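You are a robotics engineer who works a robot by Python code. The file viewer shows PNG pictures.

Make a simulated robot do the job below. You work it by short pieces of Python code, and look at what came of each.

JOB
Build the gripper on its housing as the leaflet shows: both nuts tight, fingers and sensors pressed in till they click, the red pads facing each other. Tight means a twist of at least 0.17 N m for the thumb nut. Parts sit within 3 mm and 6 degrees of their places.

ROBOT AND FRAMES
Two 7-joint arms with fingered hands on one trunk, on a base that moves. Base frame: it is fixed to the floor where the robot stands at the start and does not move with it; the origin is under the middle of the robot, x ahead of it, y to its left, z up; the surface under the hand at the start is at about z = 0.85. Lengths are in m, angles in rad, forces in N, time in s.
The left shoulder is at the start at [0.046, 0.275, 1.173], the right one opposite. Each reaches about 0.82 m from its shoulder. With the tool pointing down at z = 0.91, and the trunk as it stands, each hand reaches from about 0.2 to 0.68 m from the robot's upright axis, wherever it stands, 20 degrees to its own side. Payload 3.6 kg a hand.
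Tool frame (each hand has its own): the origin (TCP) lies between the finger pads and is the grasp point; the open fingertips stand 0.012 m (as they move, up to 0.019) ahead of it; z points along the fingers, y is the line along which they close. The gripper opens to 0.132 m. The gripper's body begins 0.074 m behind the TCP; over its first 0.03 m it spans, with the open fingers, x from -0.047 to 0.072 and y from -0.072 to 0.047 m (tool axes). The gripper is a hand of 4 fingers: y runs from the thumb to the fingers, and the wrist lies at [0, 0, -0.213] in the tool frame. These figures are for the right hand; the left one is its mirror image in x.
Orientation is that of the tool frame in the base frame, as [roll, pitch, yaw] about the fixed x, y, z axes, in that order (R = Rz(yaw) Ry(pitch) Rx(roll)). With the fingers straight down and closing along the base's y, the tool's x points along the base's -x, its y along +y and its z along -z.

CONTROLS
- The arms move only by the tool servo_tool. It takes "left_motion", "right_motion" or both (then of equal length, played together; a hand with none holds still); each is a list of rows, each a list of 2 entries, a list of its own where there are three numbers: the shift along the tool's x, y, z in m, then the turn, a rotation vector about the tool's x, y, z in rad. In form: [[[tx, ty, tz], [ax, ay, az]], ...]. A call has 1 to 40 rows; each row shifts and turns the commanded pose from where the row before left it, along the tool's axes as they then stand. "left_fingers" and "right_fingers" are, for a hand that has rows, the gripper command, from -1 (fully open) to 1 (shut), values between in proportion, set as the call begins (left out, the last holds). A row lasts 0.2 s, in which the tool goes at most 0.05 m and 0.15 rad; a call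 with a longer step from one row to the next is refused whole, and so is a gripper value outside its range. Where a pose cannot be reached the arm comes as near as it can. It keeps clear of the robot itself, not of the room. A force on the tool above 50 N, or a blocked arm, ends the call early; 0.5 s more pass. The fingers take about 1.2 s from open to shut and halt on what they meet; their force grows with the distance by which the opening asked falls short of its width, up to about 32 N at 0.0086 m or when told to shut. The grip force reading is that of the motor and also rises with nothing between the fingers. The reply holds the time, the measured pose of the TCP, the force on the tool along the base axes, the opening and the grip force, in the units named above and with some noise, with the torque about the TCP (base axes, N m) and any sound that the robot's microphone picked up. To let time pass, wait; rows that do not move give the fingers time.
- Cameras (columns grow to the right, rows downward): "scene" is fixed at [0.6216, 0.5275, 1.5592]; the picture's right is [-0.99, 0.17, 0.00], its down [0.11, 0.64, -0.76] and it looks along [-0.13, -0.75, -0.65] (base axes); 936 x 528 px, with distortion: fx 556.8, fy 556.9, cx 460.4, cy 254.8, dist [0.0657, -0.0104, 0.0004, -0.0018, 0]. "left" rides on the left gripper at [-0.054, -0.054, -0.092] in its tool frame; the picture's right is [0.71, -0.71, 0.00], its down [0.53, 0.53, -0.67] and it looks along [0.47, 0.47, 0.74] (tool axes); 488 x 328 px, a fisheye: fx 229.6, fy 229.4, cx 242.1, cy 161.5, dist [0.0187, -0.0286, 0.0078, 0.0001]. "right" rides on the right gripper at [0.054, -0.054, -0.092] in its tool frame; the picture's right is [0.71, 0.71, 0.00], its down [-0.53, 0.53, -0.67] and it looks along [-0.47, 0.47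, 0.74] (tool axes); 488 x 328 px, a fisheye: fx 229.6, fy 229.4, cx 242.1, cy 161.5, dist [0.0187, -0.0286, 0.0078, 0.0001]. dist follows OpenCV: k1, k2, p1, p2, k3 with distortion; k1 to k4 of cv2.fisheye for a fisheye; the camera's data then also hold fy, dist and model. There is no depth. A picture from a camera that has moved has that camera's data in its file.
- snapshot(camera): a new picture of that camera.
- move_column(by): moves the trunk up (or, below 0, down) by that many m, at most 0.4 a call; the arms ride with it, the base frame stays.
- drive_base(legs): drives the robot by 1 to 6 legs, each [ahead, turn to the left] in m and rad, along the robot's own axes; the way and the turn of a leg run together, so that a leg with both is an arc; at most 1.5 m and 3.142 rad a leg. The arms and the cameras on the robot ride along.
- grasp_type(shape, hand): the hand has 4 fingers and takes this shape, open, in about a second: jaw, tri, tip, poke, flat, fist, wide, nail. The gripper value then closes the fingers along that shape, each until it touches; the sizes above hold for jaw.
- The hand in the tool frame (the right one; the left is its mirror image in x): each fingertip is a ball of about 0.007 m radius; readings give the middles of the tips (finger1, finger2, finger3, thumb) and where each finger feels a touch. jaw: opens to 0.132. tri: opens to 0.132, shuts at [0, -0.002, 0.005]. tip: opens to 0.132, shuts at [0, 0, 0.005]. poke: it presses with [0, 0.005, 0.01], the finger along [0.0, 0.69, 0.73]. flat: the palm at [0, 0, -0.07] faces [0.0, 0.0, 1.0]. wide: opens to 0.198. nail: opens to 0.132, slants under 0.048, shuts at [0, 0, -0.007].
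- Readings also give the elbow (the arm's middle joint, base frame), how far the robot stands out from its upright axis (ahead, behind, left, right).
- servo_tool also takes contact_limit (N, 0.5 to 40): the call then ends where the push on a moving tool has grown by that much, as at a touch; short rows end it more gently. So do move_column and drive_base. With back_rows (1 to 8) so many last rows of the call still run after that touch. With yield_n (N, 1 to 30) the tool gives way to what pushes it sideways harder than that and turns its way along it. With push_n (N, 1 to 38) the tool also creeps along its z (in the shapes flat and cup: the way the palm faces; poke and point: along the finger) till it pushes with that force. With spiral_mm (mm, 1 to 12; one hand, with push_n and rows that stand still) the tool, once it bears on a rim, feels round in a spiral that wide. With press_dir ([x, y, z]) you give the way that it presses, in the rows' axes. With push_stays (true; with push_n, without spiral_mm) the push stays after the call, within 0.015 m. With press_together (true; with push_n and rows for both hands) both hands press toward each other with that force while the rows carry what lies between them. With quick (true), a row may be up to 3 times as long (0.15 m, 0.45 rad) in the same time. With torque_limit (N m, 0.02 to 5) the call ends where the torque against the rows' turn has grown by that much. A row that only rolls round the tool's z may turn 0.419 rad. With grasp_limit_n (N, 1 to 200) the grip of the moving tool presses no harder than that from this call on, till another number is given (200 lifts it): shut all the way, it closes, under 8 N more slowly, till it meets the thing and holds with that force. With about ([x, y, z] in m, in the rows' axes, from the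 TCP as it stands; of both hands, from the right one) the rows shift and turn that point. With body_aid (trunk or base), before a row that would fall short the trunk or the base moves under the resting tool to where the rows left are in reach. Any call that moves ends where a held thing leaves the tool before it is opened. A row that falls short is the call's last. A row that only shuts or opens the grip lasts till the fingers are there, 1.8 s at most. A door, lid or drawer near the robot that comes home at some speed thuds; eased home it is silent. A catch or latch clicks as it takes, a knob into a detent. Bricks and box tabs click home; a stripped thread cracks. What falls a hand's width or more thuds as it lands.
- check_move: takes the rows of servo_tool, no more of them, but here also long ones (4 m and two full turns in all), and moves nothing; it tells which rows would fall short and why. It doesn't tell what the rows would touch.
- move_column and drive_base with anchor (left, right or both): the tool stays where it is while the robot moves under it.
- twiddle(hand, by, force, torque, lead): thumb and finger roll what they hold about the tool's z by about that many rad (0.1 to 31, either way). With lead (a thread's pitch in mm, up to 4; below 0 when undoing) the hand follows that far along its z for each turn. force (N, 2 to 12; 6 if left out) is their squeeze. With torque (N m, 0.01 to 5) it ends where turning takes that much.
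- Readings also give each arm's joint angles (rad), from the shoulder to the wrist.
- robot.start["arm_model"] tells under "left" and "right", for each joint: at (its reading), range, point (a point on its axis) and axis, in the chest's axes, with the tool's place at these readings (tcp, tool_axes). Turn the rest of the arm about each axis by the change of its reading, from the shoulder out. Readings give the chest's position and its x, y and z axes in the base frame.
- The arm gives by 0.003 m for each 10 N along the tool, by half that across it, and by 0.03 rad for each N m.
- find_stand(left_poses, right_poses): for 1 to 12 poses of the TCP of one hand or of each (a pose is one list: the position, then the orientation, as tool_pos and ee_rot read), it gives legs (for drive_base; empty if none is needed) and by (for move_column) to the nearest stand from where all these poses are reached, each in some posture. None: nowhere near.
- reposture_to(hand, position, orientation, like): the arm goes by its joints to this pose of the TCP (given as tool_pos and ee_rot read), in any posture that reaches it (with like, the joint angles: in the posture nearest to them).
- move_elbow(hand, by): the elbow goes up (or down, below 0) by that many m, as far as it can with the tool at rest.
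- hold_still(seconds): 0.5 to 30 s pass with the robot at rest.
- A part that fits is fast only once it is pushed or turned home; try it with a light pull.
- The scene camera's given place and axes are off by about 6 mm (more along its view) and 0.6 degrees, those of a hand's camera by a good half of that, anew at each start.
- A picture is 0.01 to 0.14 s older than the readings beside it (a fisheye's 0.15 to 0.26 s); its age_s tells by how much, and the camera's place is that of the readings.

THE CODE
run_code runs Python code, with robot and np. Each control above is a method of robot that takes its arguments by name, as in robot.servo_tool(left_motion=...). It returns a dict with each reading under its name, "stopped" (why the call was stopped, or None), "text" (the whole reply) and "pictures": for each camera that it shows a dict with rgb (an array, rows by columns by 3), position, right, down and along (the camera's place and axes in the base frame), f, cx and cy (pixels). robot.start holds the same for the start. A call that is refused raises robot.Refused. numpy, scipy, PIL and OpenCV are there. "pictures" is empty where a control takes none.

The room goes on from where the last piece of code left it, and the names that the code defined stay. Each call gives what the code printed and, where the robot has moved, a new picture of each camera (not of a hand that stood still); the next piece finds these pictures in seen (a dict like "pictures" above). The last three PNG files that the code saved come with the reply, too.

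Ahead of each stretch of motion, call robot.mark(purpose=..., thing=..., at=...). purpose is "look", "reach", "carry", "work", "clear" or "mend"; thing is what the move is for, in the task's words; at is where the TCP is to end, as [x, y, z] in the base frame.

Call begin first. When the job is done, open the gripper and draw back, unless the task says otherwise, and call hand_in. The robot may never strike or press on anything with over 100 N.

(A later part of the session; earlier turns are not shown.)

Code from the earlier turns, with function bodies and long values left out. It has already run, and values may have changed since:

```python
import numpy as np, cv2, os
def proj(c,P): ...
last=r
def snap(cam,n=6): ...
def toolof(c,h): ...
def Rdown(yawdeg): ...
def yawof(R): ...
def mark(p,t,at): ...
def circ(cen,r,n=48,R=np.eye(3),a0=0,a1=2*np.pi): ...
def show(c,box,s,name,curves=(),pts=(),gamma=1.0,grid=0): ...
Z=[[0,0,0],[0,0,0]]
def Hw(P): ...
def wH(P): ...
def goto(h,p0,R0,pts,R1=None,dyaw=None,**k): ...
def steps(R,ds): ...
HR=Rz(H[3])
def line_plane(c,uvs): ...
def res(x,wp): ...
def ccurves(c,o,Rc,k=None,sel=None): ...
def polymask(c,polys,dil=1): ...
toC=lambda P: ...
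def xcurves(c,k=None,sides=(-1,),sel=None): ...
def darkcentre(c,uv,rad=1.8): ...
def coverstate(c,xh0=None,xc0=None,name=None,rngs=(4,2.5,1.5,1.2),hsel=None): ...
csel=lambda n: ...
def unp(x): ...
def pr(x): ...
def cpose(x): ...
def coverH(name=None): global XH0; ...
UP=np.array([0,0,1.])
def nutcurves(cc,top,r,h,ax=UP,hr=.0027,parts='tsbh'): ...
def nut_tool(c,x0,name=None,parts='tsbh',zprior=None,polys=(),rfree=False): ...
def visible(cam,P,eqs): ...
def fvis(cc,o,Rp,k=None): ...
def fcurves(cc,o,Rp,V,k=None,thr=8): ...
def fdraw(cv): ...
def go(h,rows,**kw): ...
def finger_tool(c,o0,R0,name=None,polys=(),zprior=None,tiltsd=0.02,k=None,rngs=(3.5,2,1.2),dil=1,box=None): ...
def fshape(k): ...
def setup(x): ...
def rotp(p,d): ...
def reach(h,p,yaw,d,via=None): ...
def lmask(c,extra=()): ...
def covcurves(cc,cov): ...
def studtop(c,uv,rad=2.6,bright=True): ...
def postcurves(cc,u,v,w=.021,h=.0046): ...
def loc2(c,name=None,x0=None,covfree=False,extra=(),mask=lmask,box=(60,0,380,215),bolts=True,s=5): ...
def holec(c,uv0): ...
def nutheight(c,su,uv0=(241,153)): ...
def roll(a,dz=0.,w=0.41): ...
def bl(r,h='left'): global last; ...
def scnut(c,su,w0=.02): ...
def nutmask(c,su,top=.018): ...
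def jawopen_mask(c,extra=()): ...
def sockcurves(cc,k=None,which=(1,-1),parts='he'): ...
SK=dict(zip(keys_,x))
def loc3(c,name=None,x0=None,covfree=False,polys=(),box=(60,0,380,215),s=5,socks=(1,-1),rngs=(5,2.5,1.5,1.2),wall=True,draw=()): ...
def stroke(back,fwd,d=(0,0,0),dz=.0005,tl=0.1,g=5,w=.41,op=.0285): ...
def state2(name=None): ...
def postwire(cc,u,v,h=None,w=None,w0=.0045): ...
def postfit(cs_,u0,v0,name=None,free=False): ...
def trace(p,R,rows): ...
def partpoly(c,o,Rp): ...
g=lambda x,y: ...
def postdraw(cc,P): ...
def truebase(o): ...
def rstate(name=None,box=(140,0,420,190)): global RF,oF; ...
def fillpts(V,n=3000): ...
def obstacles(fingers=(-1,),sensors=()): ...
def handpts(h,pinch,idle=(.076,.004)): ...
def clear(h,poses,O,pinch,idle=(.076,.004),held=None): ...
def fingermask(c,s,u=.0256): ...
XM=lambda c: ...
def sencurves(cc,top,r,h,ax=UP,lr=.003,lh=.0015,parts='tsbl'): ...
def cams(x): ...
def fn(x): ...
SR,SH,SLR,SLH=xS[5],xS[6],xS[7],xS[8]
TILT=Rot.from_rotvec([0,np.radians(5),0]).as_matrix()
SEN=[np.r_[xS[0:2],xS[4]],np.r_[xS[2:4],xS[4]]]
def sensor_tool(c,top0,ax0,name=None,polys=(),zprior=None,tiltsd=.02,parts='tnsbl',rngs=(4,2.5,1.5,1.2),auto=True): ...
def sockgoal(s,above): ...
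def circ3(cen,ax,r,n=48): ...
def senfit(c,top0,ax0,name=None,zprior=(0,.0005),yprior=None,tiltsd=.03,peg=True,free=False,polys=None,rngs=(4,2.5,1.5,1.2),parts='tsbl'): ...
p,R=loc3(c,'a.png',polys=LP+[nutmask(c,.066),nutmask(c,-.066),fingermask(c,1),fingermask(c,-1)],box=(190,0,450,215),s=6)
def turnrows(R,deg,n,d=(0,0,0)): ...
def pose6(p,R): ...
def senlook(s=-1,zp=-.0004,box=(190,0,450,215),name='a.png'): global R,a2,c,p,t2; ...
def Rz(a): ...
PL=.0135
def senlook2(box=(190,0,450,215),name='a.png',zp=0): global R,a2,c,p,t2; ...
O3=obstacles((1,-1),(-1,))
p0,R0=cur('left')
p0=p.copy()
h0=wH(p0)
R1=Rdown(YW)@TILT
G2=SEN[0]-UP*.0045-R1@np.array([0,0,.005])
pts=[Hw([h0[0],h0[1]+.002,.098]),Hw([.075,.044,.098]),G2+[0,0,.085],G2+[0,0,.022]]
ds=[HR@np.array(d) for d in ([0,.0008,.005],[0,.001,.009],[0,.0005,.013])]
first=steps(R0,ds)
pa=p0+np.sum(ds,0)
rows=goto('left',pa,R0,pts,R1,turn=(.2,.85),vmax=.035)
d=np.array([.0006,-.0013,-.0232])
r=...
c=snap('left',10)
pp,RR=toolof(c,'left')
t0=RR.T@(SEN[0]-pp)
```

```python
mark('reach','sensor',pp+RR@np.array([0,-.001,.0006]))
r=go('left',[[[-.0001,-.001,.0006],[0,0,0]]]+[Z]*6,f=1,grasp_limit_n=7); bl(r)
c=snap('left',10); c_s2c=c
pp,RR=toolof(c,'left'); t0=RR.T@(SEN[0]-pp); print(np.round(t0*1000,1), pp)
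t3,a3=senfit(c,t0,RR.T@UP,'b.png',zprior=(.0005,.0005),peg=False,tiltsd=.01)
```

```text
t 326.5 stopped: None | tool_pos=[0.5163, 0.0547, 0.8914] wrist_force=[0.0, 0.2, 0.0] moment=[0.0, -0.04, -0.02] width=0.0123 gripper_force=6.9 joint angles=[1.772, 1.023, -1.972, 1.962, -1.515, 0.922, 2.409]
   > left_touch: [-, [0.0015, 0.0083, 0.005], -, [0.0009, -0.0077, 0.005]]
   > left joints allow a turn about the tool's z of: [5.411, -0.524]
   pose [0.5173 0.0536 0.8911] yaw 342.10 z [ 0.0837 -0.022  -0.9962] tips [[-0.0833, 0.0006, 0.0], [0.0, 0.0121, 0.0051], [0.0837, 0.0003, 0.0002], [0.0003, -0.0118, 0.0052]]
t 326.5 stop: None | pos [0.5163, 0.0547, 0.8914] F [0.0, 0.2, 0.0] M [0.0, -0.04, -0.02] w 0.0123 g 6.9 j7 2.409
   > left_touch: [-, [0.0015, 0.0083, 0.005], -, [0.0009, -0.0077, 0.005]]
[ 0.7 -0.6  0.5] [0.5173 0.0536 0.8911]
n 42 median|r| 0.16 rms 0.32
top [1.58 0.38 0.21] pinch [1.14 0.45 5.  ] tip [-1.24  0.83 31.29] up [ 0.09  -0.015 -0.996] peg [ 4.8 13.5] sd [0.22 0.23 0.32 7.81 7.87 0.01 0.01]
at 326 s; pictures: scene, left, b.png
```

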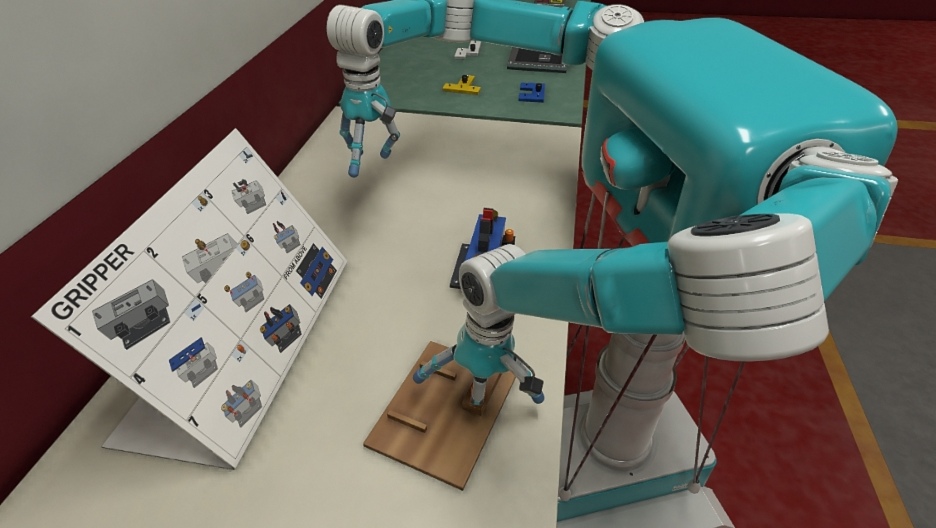

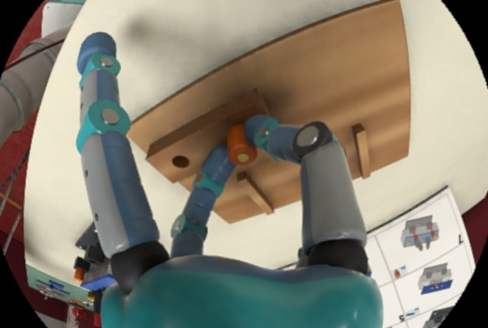

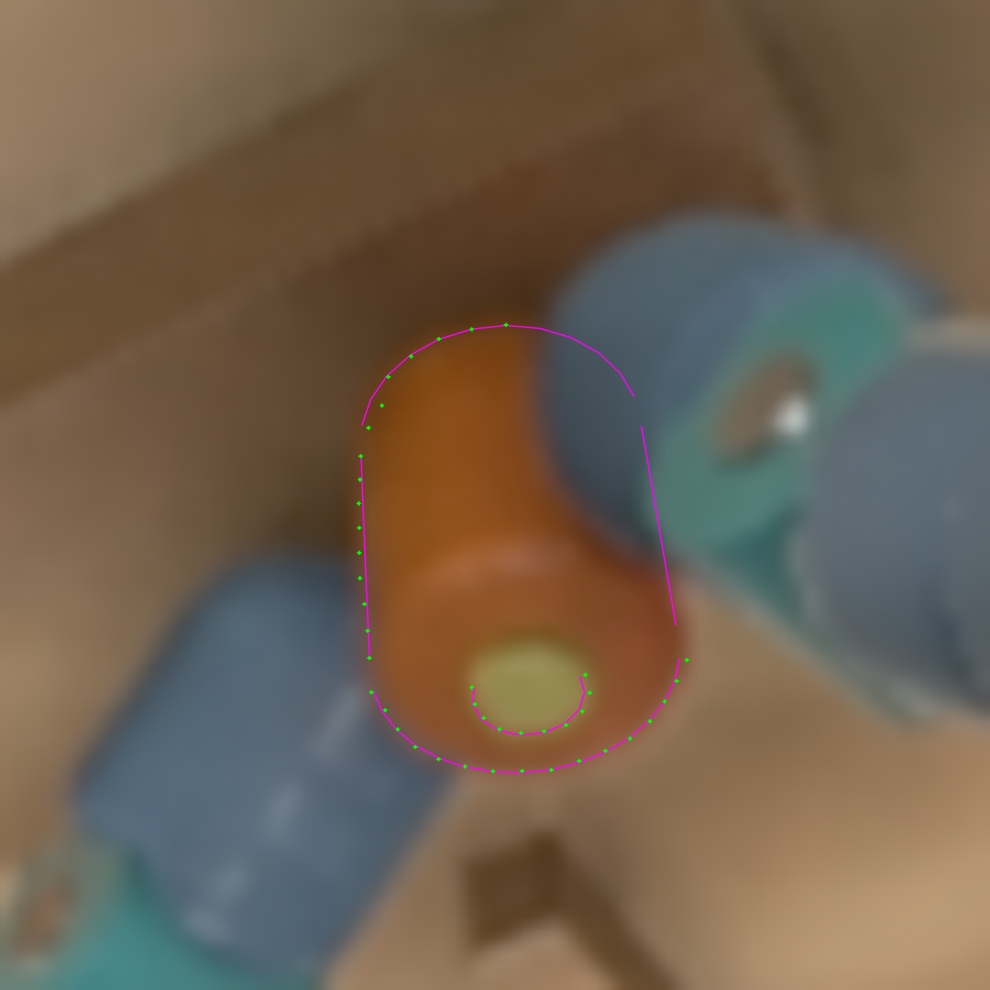

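```python
t2,a2=t3.copy(),a3.copy()
p0,R0=pp.copy(),RR.copy()
ds=[np.array([0,0,z]) for z in (.003,.006,.009,.012)]
lift=steps(R0,ds); pa=p0+np.sum(ds,0)
R1=Rdown(342.)@TILT
tipT=t2-a2*(SH+PL)
E=Hw([SK['u'],SK['v'],SK['w']+.008])-R1@tipT; eh=wH(E); print(np.round(eh*1000,1))
pts=[pa+[0,0,.06],Hw([eh[0]+.004,eh[1]+.004,.085]),Hw([eh[0],eh[1]+.001,.045]),E]
rows=goto('left',pa,R0,pts,R1,vmax=.03,turn=(.1,.7))
tr=trace(p0,R0,lift+rows); print(len(rows))
for q,Q in tr[3::2]+[tr[-1]]: print(np.round(wH(q)*1000,1),round(yawof(Q),1))
held=(np.array([t2-a2*s for s in np.linspace(0,.024,7)]),.0078)
clear('left',tr,O3,.012,held=held)
print(robot.check_move(left_motion=lift+rows+steps(R1,[[0,0,-.005]]*6))['text'].split('\n')[0])
rw,R2=turnrows(R1,6,2)
print('margin',robot.check_move(left_motion=lift+rows+rw+steps(R2,[[0,0,-.005]]*6))['text'].split('\n')[0])
```

```text
[40.6 39.5 21.3]
14
[293.3  36.8   6.9] 342.1
[292.9  36.9  42.6] 342.1
[247.9  38.1  70.2] 342.1
[188.7  39.7  74.5] 342.0
[129.4  41.3  78.8] 342.0
[70.1 42.8 83. ] 342.0
[41.2 40.8 46.7] 342.0
[40.6 39.5 21.3] 342.0
[40.6 39.5 21.3] 342.0
held/housing 4.0@17  held/sock1 7.4@17  pinch1/housing 8.6@17  pinch-1/housing 9.7@17  idle1/finger1 12.9@17  idle1/housing 12.9@17  idle1/nut1 19.7@17
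every row is in reach
margin every row is in reach
at 326 s; pictures: scene
```

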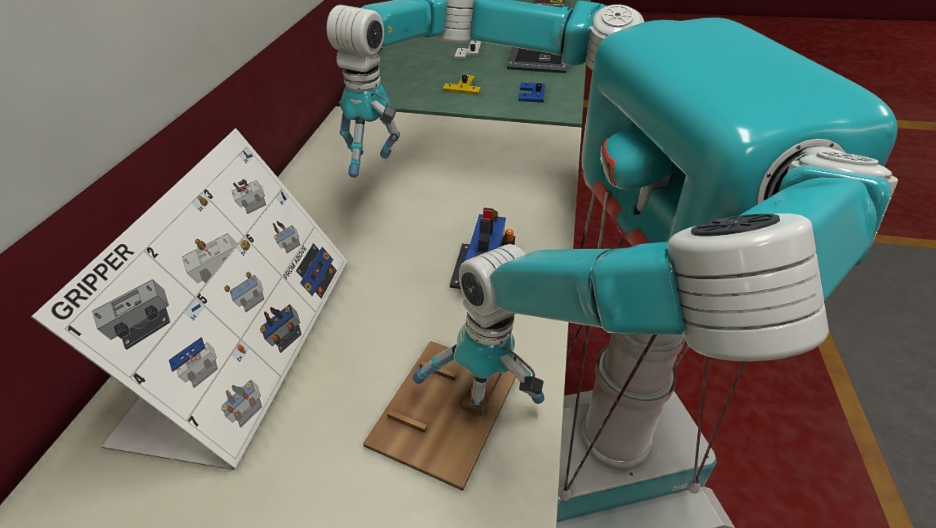

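```python
rows=goto('left',pa,R0,pts,R1,vmax=.025,turn=(.1,.7))
mark('carry','sensor',Hw([SK['u'],SK['v'],0]))
r=go('left',lift+rows+[Z,Z],grasp_limit_n=9); bl(r)
senlook(box=(170,0,430,260),zp=.0002); c_s2d=c
```

```text
t 331.2 stopped: None | tool_pos=[0.4238, -0.1807, 0.9339] wrist_force=[-0.6, -0.5, 0.8] moment=[-0.01, 0.0, 0.01] width=0.0119 gripper_force=9.0 joint angles=[2.079, 0.422, -1.843, 1.969, -1.349, 0.902, 3.007]
   > left_touch: [-, [0.0007, 0.0084, 0.0047], -, [0.0011, -0.0073, 0.0042]]
   > left joints allow a turn about the tool's z of: [5.934, 0.0]
   pose [ 0.4233 -0.1804  0.9353] yaw 342.12 z [ 0.0819 -0.0316 -0.9961] tips [[-0.0837, 0.0001, 0.0], [0.0, 0.0121, 0.0051], [0.0762, 0.0005, 0.0047], [0.0003, -0.0118, 0.0052]]
t 331.2 stop: None | pos [0.4238, -0.1807, 0.9339] F [-0.6, -0.5, 0.8] M [-0.01, 0.0, 0.01] w 0.0119 g 9.0 j7 3.007
   > left_touch: [-, [0.0007, 0.0084, 0.0047], -, [0.0011, -0.0073, 0.0042]]
n 134 median|r| 0.28 rms 0.5
corr [ 0.73  0.05 -1.02 -0.92 -0.34 -1.31  0.2   0.2  -9.  ] sd [0.08 0.08 0.13] 
 tcp in H [41.38 39.25 20.09] z in H [-0.0007 -0.0884 -0.9961] yaw 342.05
n 58 median|r| 0.34 rms 0.5
top [ 1.92  0.46 -0.05] pinch [1.42 0.54 5.  ] tip [-1.17  0.96 31.01] up [ 0.099 -0.016 -0.995] peg [ 4.8 13.5] sd [0.15 0.16 0.19 5.53 5.7  0.01 0.01]
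  tip in H [ 40.34  37.62 -10.9 ] top in H [41.03 37.31 20.31] axis H [ 0.022 -0.01   1.   ]
at 331 s; pictures: scene, left, a.png, b.png
```

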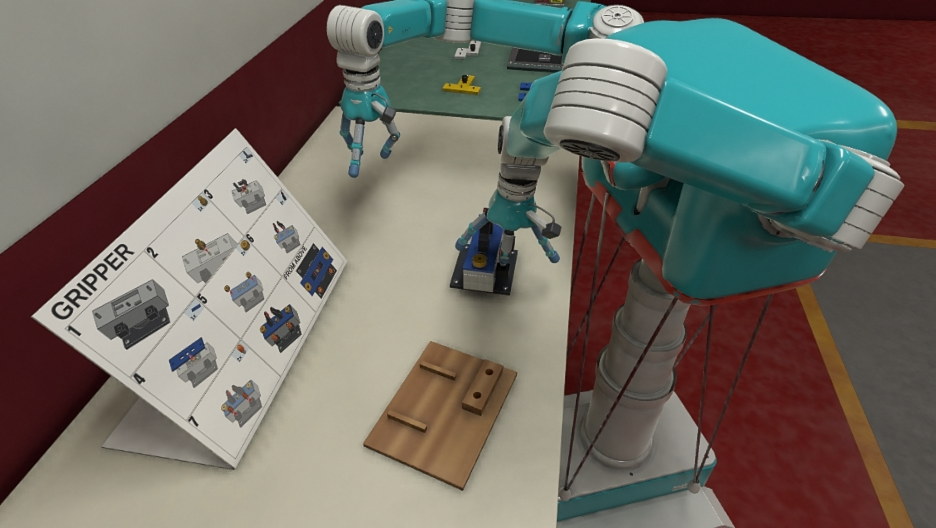

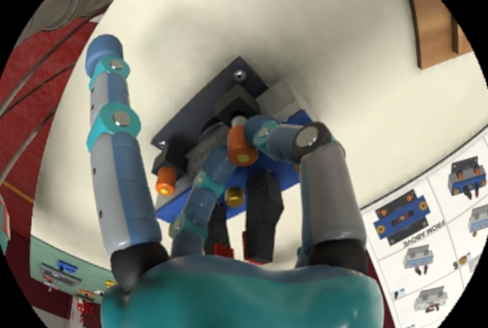

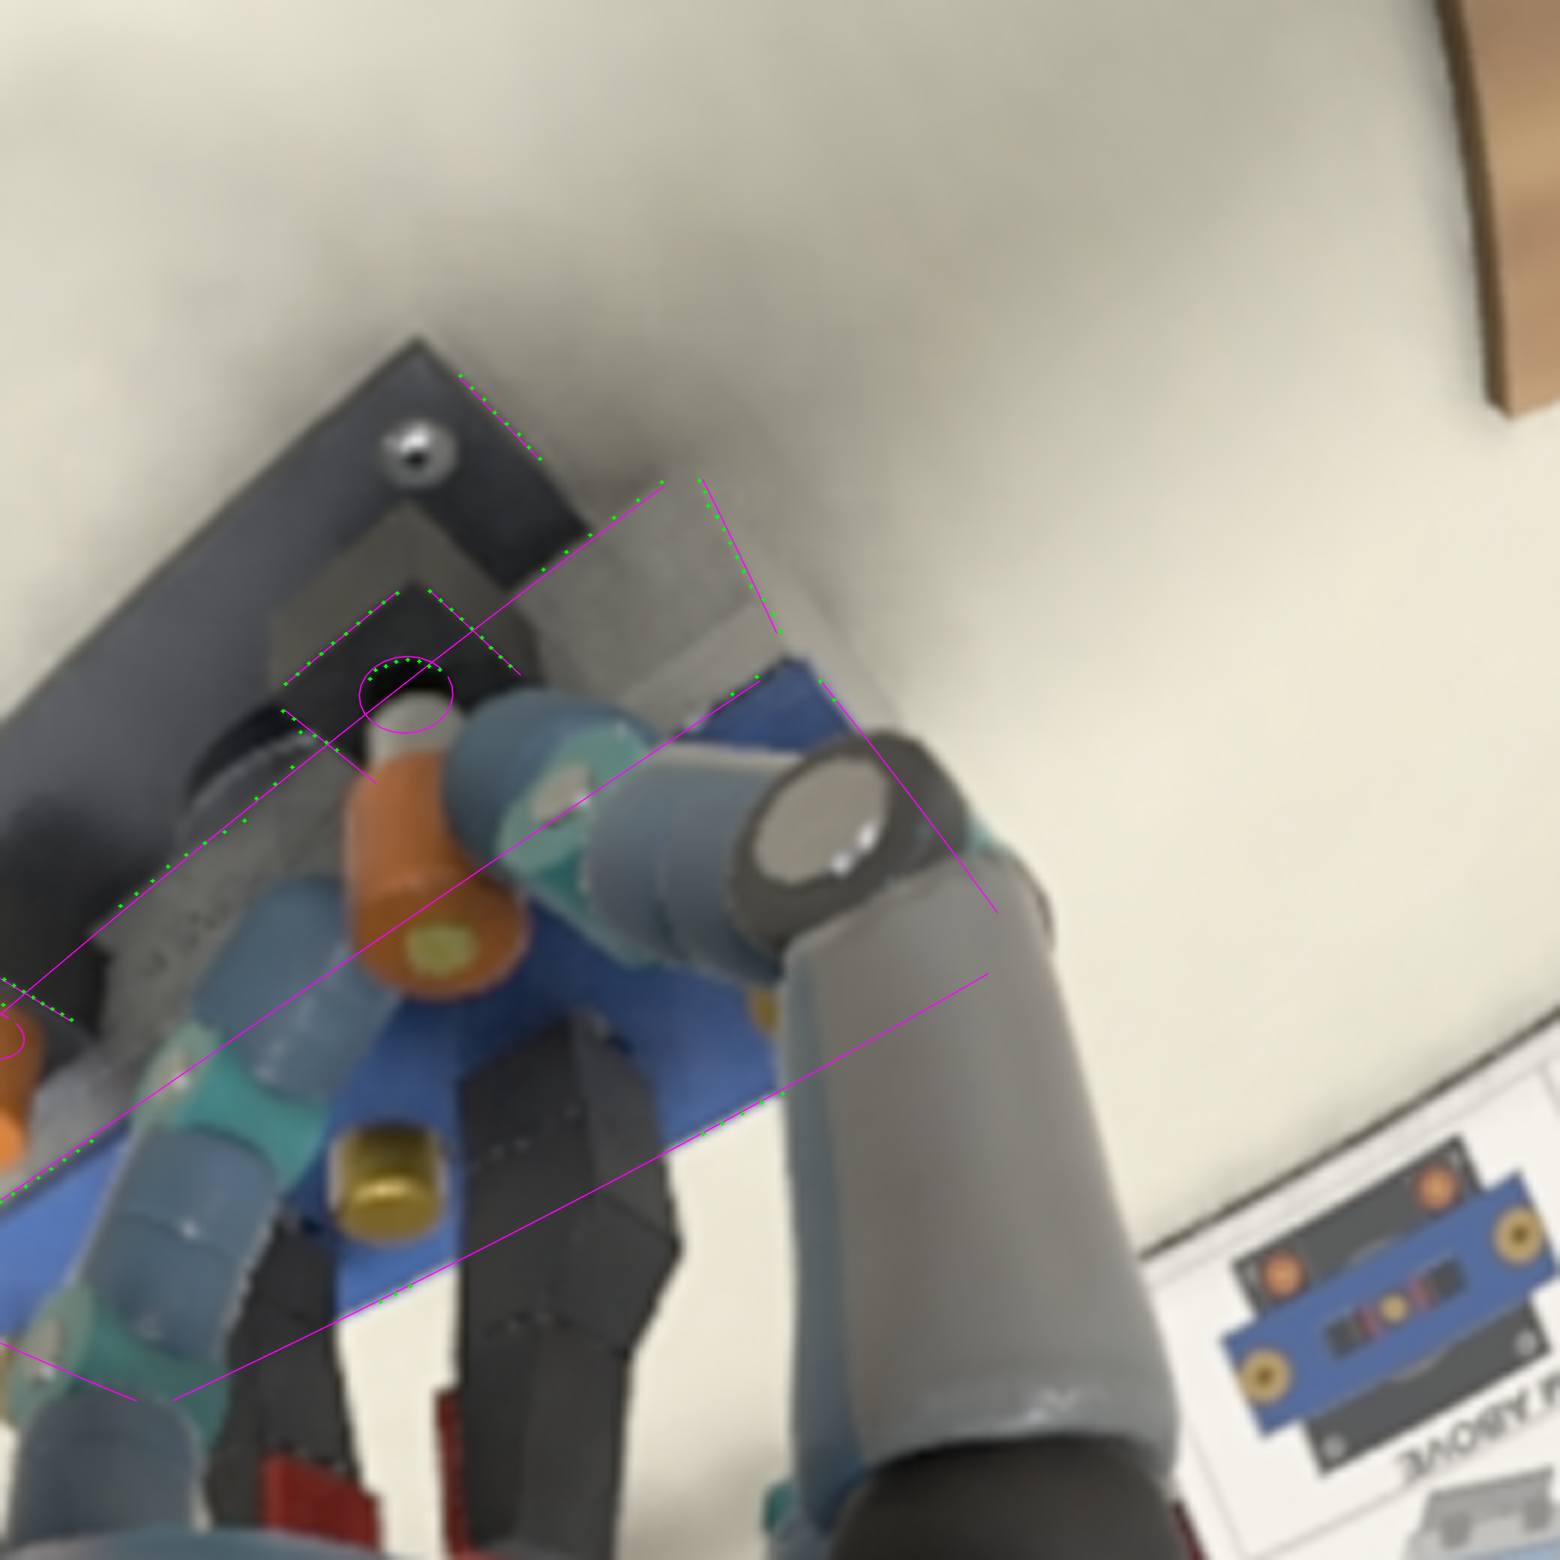

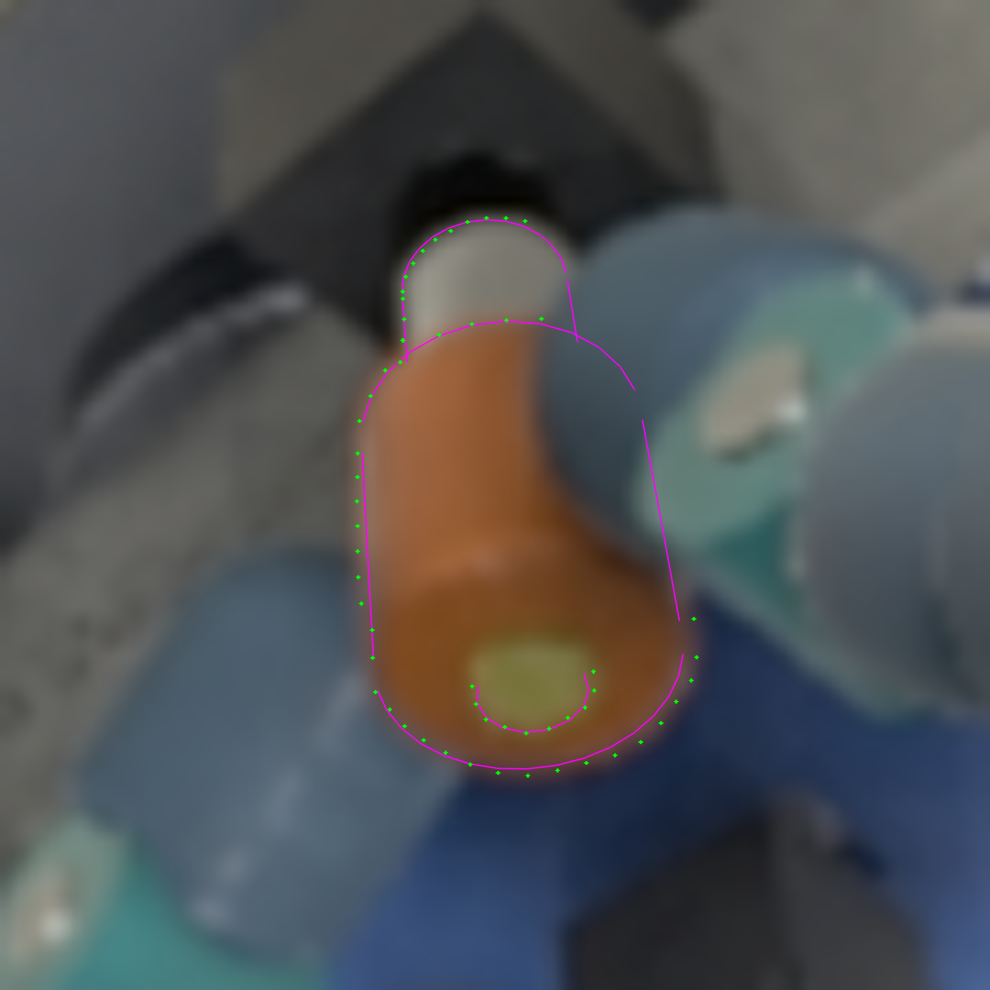

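```python
print(robot.check_move(left_motion=steps(R,[[0,0,-.004]]*7))['text'].split('\n')[0])
d=np.array([-.0004,.0004,-.0057])
mark('carry','sensor',Hw([SK['u'],SK['v'],0]))
r=go('left',steps(R,[HR@(d*np.array([a,a,b])) for a,b in ((.6,.35),(.4,.4),(0,.25))])+[Z,Z,Z],contact_limit=2.5); bl(r)
print([l for l in last['text'].split('\n') if 'left_mean force' in l])
senlook(name=None,zp=.0002); c_s2e=c
show(c,(210,80,270,150),16,'c.png',curves=[proj(c['cal'],Hw(circ((SK['u'],SK['v'],SK['w']),.0051,48)))],gamma=.5)
```

```text
every row is in reach
t 332.6 stopped: None | tool_pos=[0.4236, -0.1814, 0.9299] wrist_force=[-0.7, -0.2, -0.1] moment=[0.02, 0.01, -0.01] width=0.0119 gripper_force=9.3 joint angles=[2.08, 0.408, -1.861, 1.965, -1.356, 0.881, 3.014]
   > left_touch: [-, [0.0007, 0.0081, 0.0048], -, [0.0003, -0.0077, 0.0048]]
   > left joints allow a turn about the tool's z of: [5.934, 0.0]
   pose [ 0.4252 -0.1801  0.9303] yaw 342.20 z [ 0.0832 -0.0306 -0.9961] tips [[-0.0837, 0.0001, 0.0], [0.0, 0.0121, 0.0051], [0.0762, 0.0005, 0.0047], [0.0003, -0.0118, 0.0052]]
t 332.6 stop: None | pos [0.4236, -0.1814, 0.9299] F [-0.7, -0.2, -0.1] M [0.02, 0.01, -0.01] w 0.0119 g 9.3 j7 3.014
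   > left_touch: [-, [0.0007, 0.0081, 0.0048], -, [0.0003, -0.0077, 0.0048]]
['left_mean force: [0.1, -0.21, 0.0]']
n 114 median|r| 0.33 rms 0.49
corr [-1.51 -0.98 -0.72 -1.16  0.04 -1.71  0.2   0.2  -9.  ] sd [0.08 0.08 0.14] 
 tcp in H [40.62 39.3  15.48] z in H [ 0.0003 -0.089  -0.996 ] yaw 342.11
n 56 median|r| 0.36 rms 0.53
top [ 1.89  0.46 -0.05] pinch [1.41 0.53 5.  ] tip [-1.06  0.86 31.02] up [ 0.094 -0.013 -0.995] peg [ 4.8 13.5] sd [0.15 0.16 0.19 5.36 5.54 0.01 0.01]
  tip in H [ 39.71  37.54 -15.51] top in H [40.27 37.4  15.7 ] axis H [ 0.018 -0.005  1.   ]
at 333 s; pictures: scene, left, b.png, c.png
```

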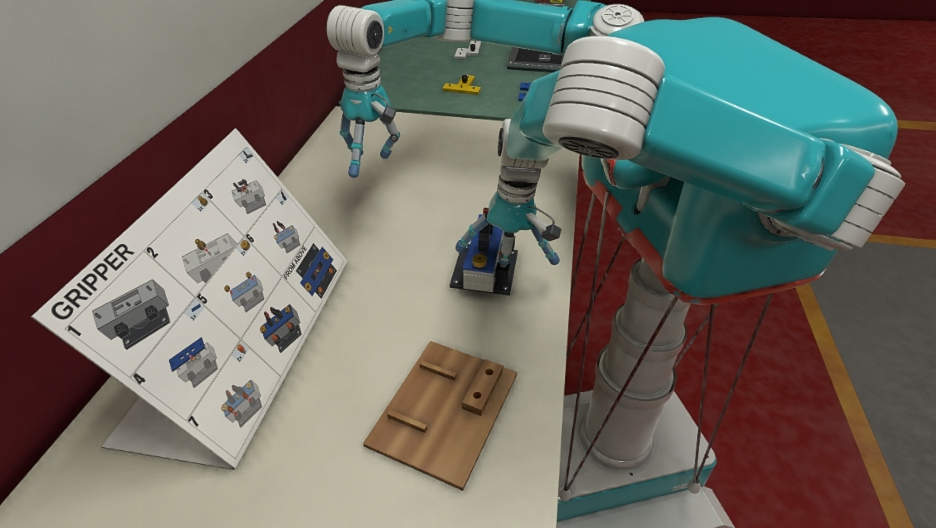

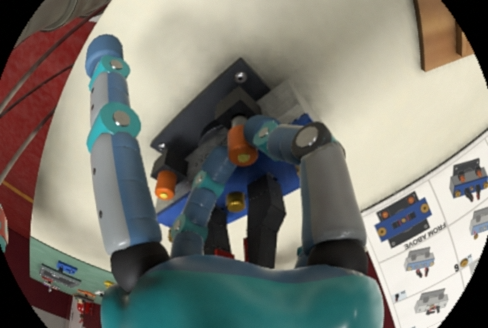

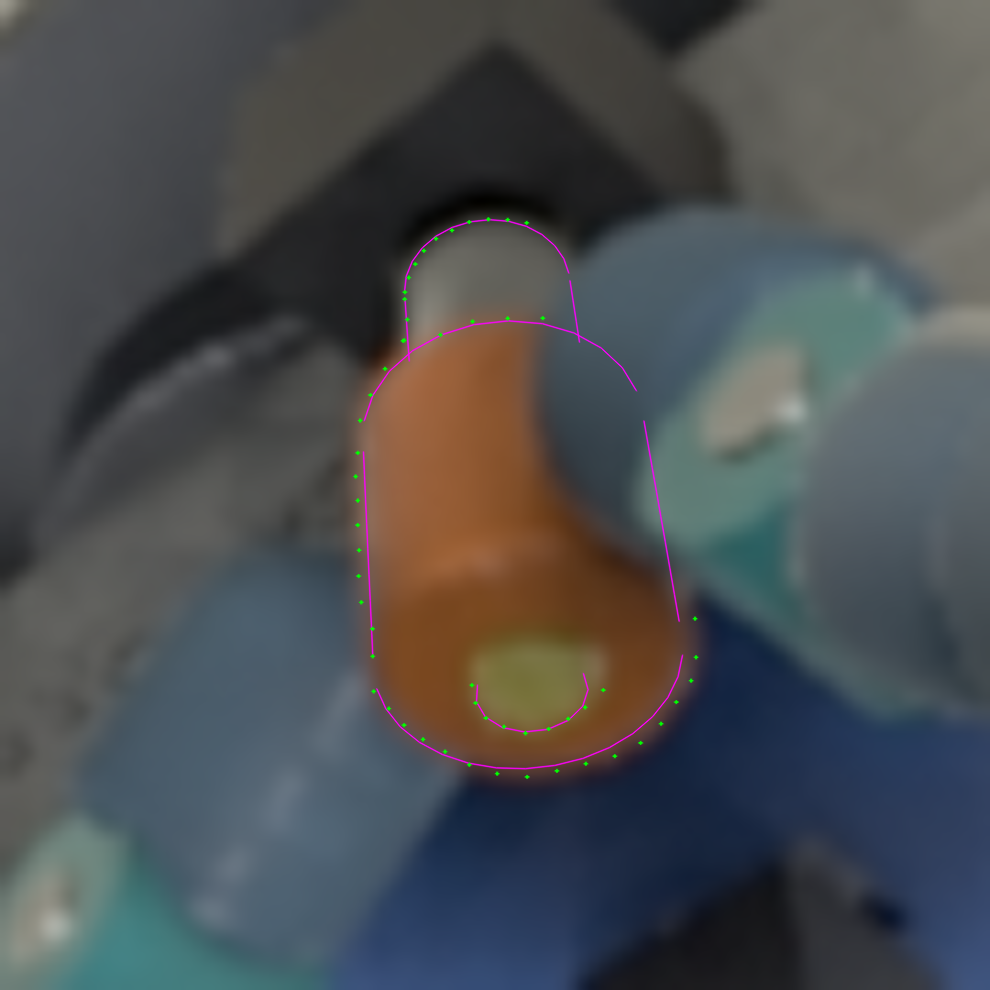

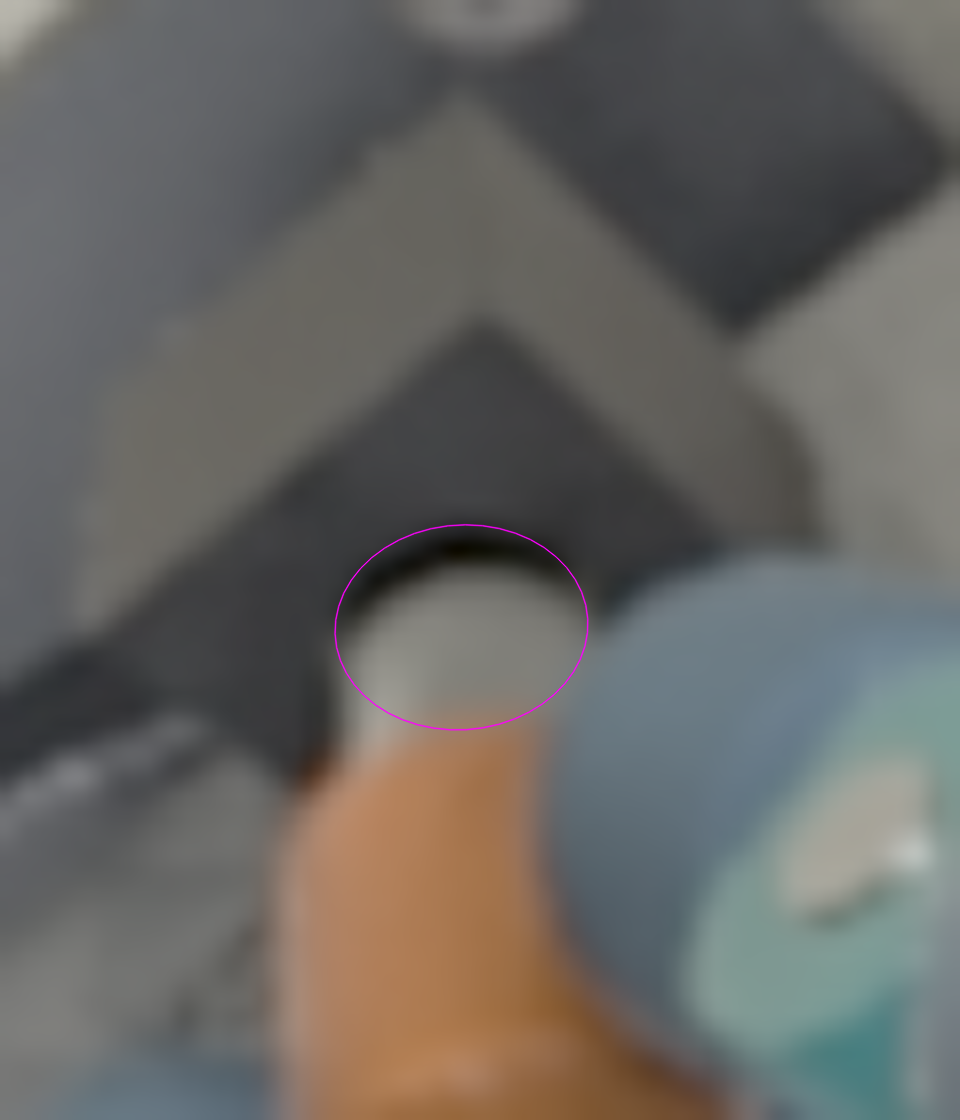

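```python
mark('work','sensor',Hw([SK['u'],SK['v'],0]))
r=go('left',steps(R,[HR@np.array(d) for d in ([.0002,.0006,-.0008],[0,0,-.001],[0,0,-.001],[0,0,-.0015],[0,0,-.002],[0,0,-.002])])+[Z,Z],contact_limit=3); bl(r)
print([l for l in last['text'].split('\n') if 'left_mean force' in l])
senlook2(name=None,zp=0); c_s2f=c
show(c,(210,80,270,150),16,'c.png',curves=[proj(c['cal'],Hw(circ((SK['u'],SK['v'],SK['w']),.0051,48)))],gamma=.5)
```

```text
t 334.4 stopped: None | tool_pos=[0.4232, -0.1801, 0.9212] wrist_force=[0.1, -0.5, 0.2] moment=[-0.02, 0.02, 0.01] width=0.0118 gripper_force=8.8 joint angles=[2.121, 0.384, -1.918, 1.967, -1.33, 0.813, 3.011]
   > left_touch: [-, [0.0012, 0.0081, 0.0054], -, [0.0011, -0.0071, 0.0049]]
   > left joints allow a turn about the tool's z of: [5.934, 0.0]
   pose [ 0.422  -0.1805  0.9215] yaw 342.11 z [ 0.0814 -0.0321 -0.9962] tips [[-0.0837, 0.0001, 0.0], [0.0, 0.0121, 0.0051], [0.0762, 0.0005, 0.0047], [0.0003, -0.0118, 0.0052]]
t 334.4 stop: None | pos [0.4232, -0.1801, 0.9212] F [0.1, -0.5, 0.2] M [-0.02, 0.02, 0.01] w 0.0118 g 8.8 j7 3.011
   > left_touch: [-, [0.0012, 0.0081, 0.0054], -, [0.0011, -0.0071, 0.0049]]
['left_mean force: [-0.19, -0.53, 0.35]']
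n 102 median|r| 0.31 rms 0.56
corr [ 1.57  0.21  0.56 -0.54 -0.65 -0.15  0.2   0.2  -9.  ] sd [0.09 0.09 0.13] 
 tcp in H [41.33 39.67  7.89] z in H [-0.0008 -0.0883 -0.9961] yaw 342.11
n 42 median|r| 0.35 rms 0.52
top [ 1.58  0.11 -0.73] pinch [0.95 0.19 5.  ] tip [-1.84  0.54 30.3 ] up [ 0.11  -0.014 -0.994] peg [ 4.8 13.5] sd [0.2  0.23 0.33 7.77 8.19 0.01 0.01]
top in H [41.31 38.16  8.75] axis H [ 0.021 -0.02   1.   ]
at 334 s; pictures: scene, left, b.png, c.png
```

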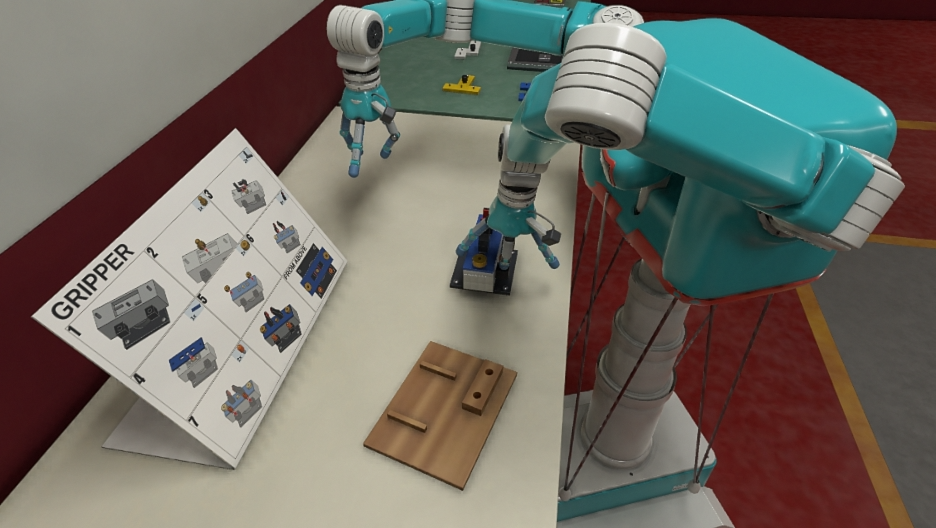

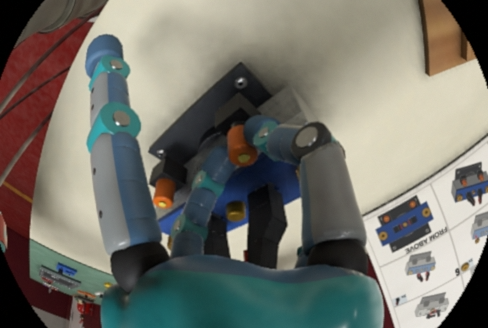

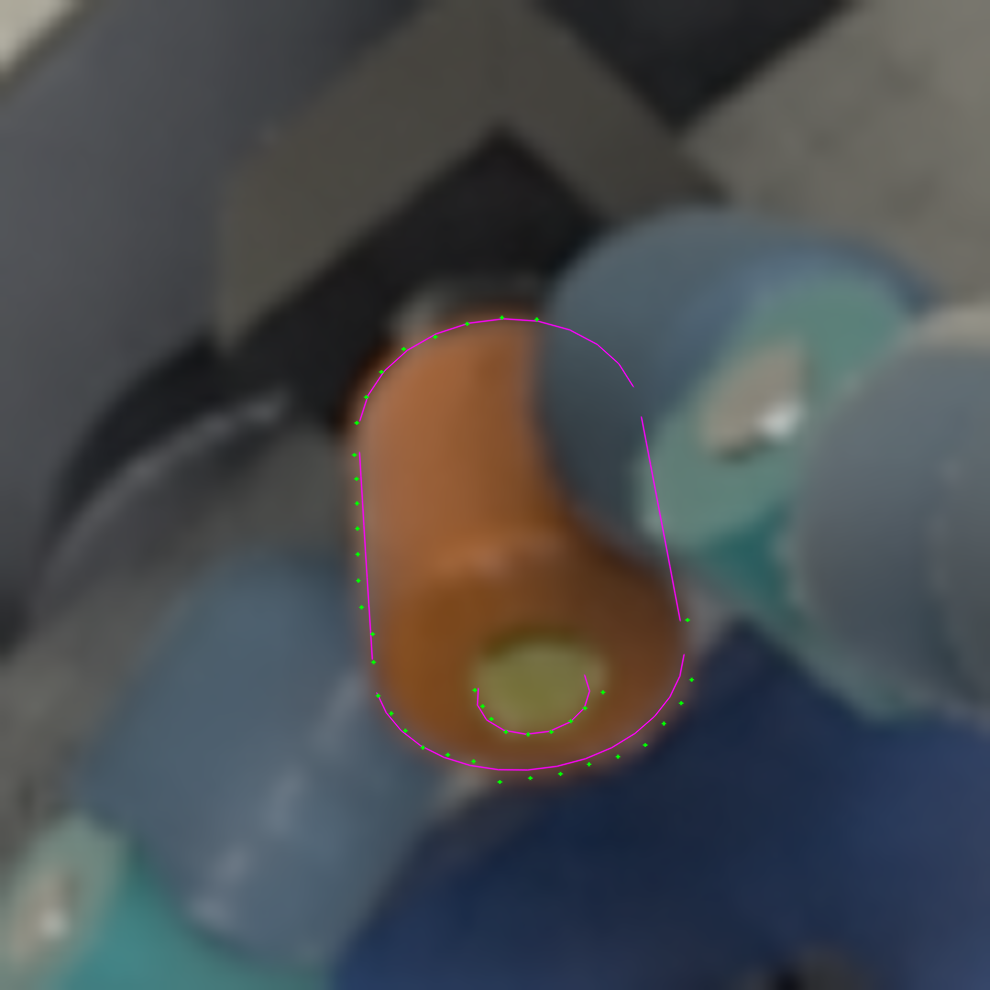

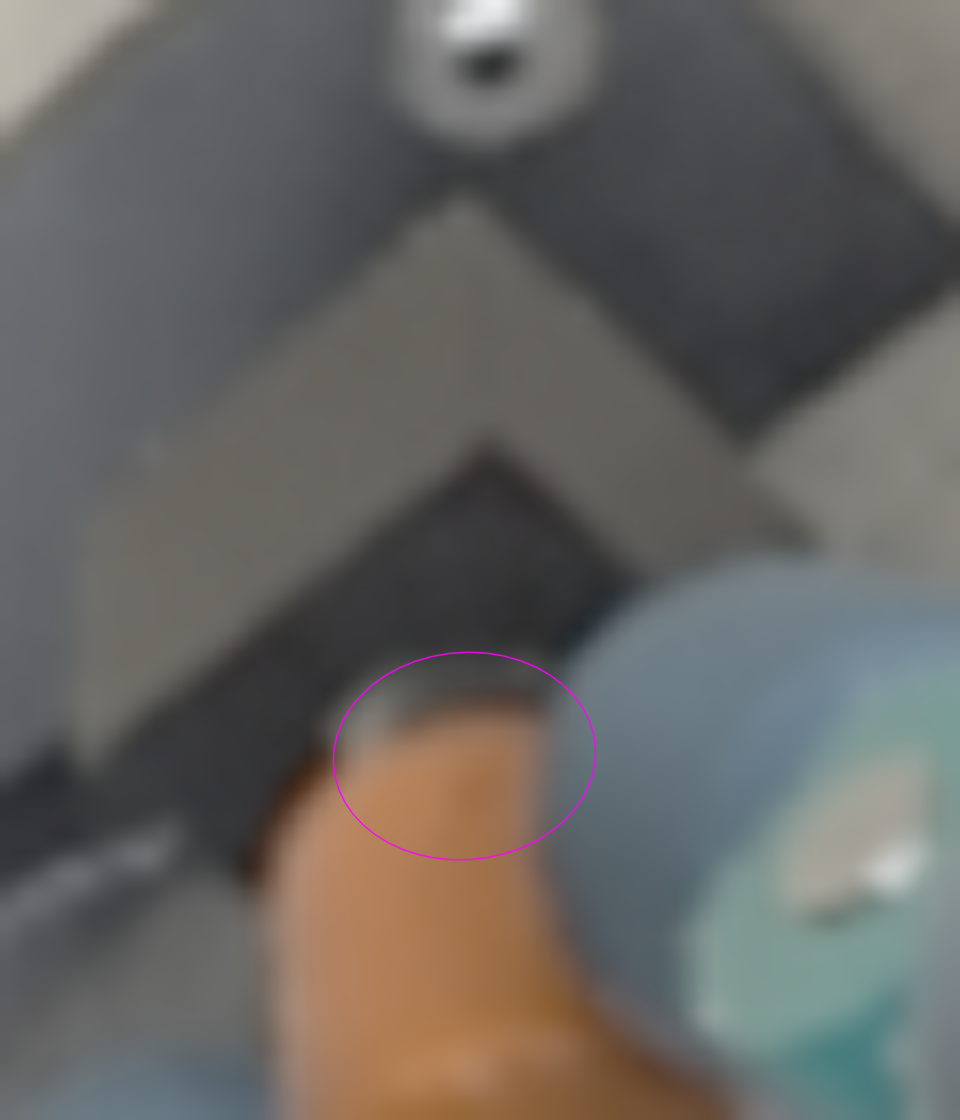

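```python
mark('work','sensor',Hw([SK['u'],SK['v'],0]))
r=go('left',steps(R,[HR@np.array(d) for d in ([-.0005,0,-.0015],[-.0003,0,-.002],[0,0,-.002],[0,0,-.0015],[0,0,-.001],[0,0,-.001],[0,0,-.001],[0,0,-.001],[0,0,-.0007])])+[Z,Z],contact_limit=7,grasp_limit_n=14)
if r:
    bl(r); print([l for l in last['text'].split('\n') if 'left_mean force' in l])
    senlook2(name=None,zp=-.0003); c_s2g=c
```

```text
t 336.9 stopped: stopped in row 10 (left hand): the force on the tool changed by as much as was asked; the commanded pose now lies on the row's line, as far along as the tool got | tool_pos=[0.4232, -0.1825, 0.9133] wrist_force=[1.1, -0.4, 3.2] moment=[0.02, -0.03, 0.0] width=0.012 gripper_force=13.9 joint angles=[2.157, 0.337, -1.984, 1.957, -1.306, 0.733, 3.009]
   > left_touch: [-, [0.0013, 0.008, 0.0046], -, [0.0014, -0.0075, 0.0038]]
   > left joints allow a turn about the tool's z of: [5.934, 0.0]
   > heard: snap
   > stopped in row 10 (left hand): the force on the tool changed by as much as was asked; the commanded pose now lies on the row's line, as far along as the tool got
   pose [ 0.423  -0.1819  0.9128] yaw 342.05 z [ 0.0841 -0.031  -0.996 ] tips [[-0.0819, -0.0002, 0.0023], [0.0, 0.0121, 0.0051], [0.0762, 0.0005, 0.0047], [0.0003, -0.0105, 0.0042]]
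t 336.9 stop: stopped in row 10 (left hand): the force on the tool changed by as much as was asked; the commanded pose now lies on the row's line, as far along as the tool got | pos [0.4232, -0.1825, 0.9133] F [1.1, -0.4, 3.2] M [0.02, -0.03, 0.0] w 0.012 g 13.9 j7 3.009
   > left_touch: [-, [0.0013, 0.008, 0.0046], -, [0.0014, -0.0075, 0.0038]]
   > heard: snap
[]
n 77 median|r| 0.17 rms 0.52
corr [ 0.33  0.58 -0.57 -0.07 -0.24 -0.89  0.2   0.2  -9.  ] sd [0.1  0.1  0.12] 
 tcp in H [40.24 39.54 -1.91] z in H [ 0.0014 -0.0898 -0.996 ] yaw 342.00
n 43 median|r| 0.19 rms 0.33
top [ 2.12  0.57 -1.21] pinch [1.45 0.66 5.  ] tip [-1.26  1.01 29.82] up [ 0.109 -0.014 -0.994] peg [ 4.8 13.5] sd [0.21 0.22 0.3  7.75 8.32 0.01 0.01]
top in H [39.79 37.5  -0.51] axis H [ 0.019 -0.018  1.   ]
at 337 s; pictures: scene, left, b.png
```

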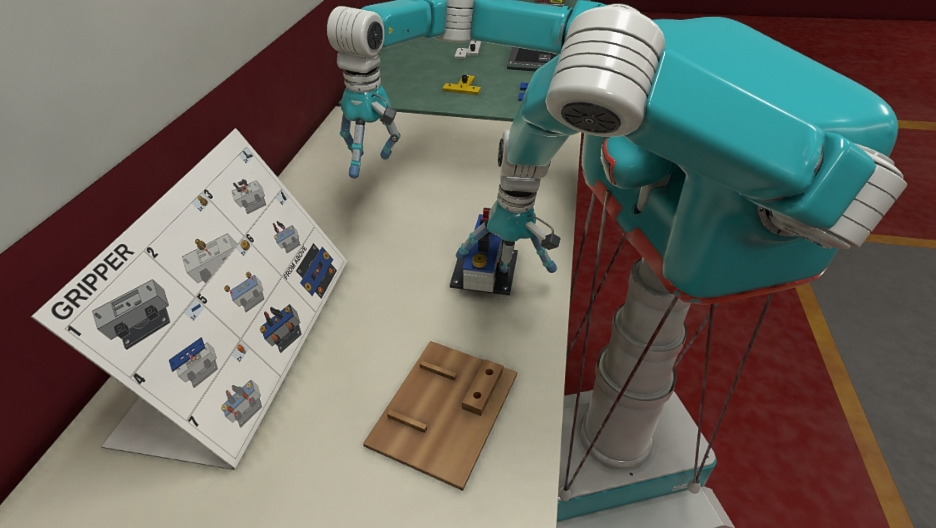

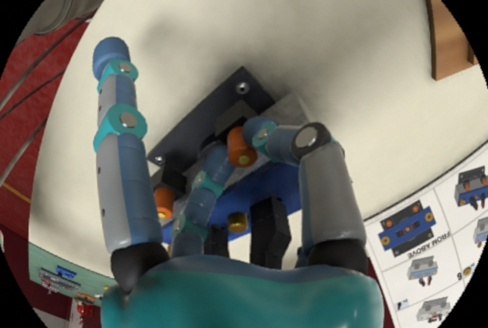

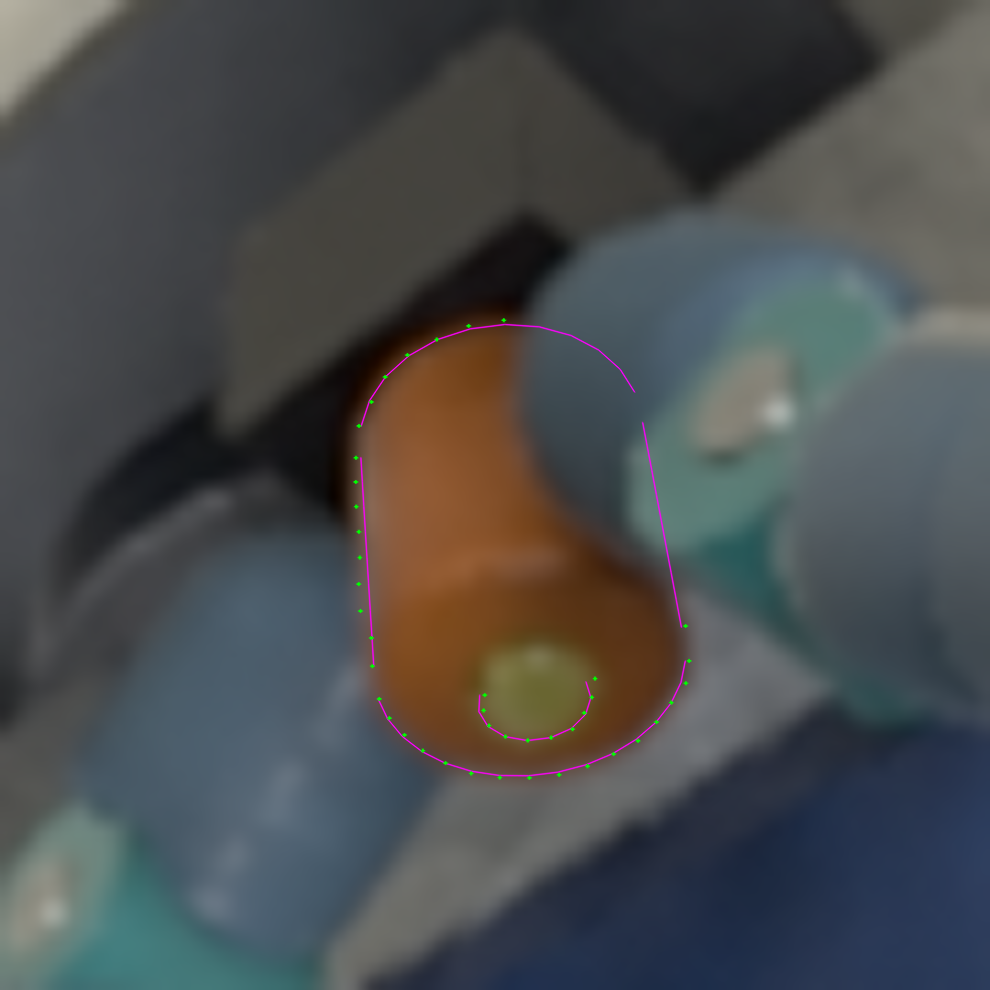

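```python
mark('work','sensor',Hw([SK['u'],SK['v'],.001]))
r=go('left',steps(R,[[0,0,.0015],[0,0,.0012],[0,0,.0008]])+[Z,Z,Z])
if r: bl(r); print([l for l in last['text'].split('\n') if 'left_mean force' in l])
senlook2(name=None,zp=-.0005); c_s2h=c
```

```text
t 338.2 stopped: None | tool_pos=[0.4225, -0.1818, 0.9144] wrist_force=[0.2, -1.0, -5.9] moment=[0.0, -0.01, 0.01] width=0.0117 gripper_force=14.1 joint angles=[2.159, 0.34, -1.981, 1.958, -1.3, 0.737, 3.004]
   > left_touch: [-, [0.0008, 0.0081, 0.0051], -, [0.0015, -0.0074, 0.0051]]
   > left joints allow a turn about the tool's z of: [5.934, 0.0]
   pose [ 0.4224 -0.1817  0.9151] yaw 342.14 z [ 0.0812 -0.0305 -0.9962] tips [[-0.0819, -0.0002, 0.0023], [0.0, 0.0121, 0.0051], [0.0762, 0.0005, 0.0047], [0.0003, -0.0116, 0.0054]]
t 338.2 stop: None | pos [0.4225, -0.1818, 0.9144] F [0.2, -1.0, -5.9] M [0.0, -0.01, 0.01] w 0.0117 g 14.1 j7 3.004
   > left_touch: [-, [0.0008, 0.0081, 0.0051], -, [0.0015, -0.0074, 0.0051]]
['left_mean force: [0.16, -1.07, -5.78]']
n 80 median|r| 0.24 rms 0.6
corr [ 0.72  0.78 -1.2   0.04  0.07 -0.32  0.2   0.2  -9.  ] sd [0.1  0.09 0.12] 
 tcp in H [40.55 39.83 -0.29] z in H [ 0.0009 -0.0867 -0.9962] yaw 342.12
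n 43 median|r| 0.2 rms 0.25
top [ 1.44  0.27 -0.49] pinch [0.9  0.32 5.  ] tip [-1.6   0.54 30.58] up [ 0.098 -0.008 -0.995] peg [ 4.8 13.5] sd [0.19 0.2  0.28 7.56 7.92 0.01 0.01]
top in H [40.36 38.42  0.32] axis H [ 0.013 -0.01   1.   ]
at 338 s; pictures: scene, b.png
```

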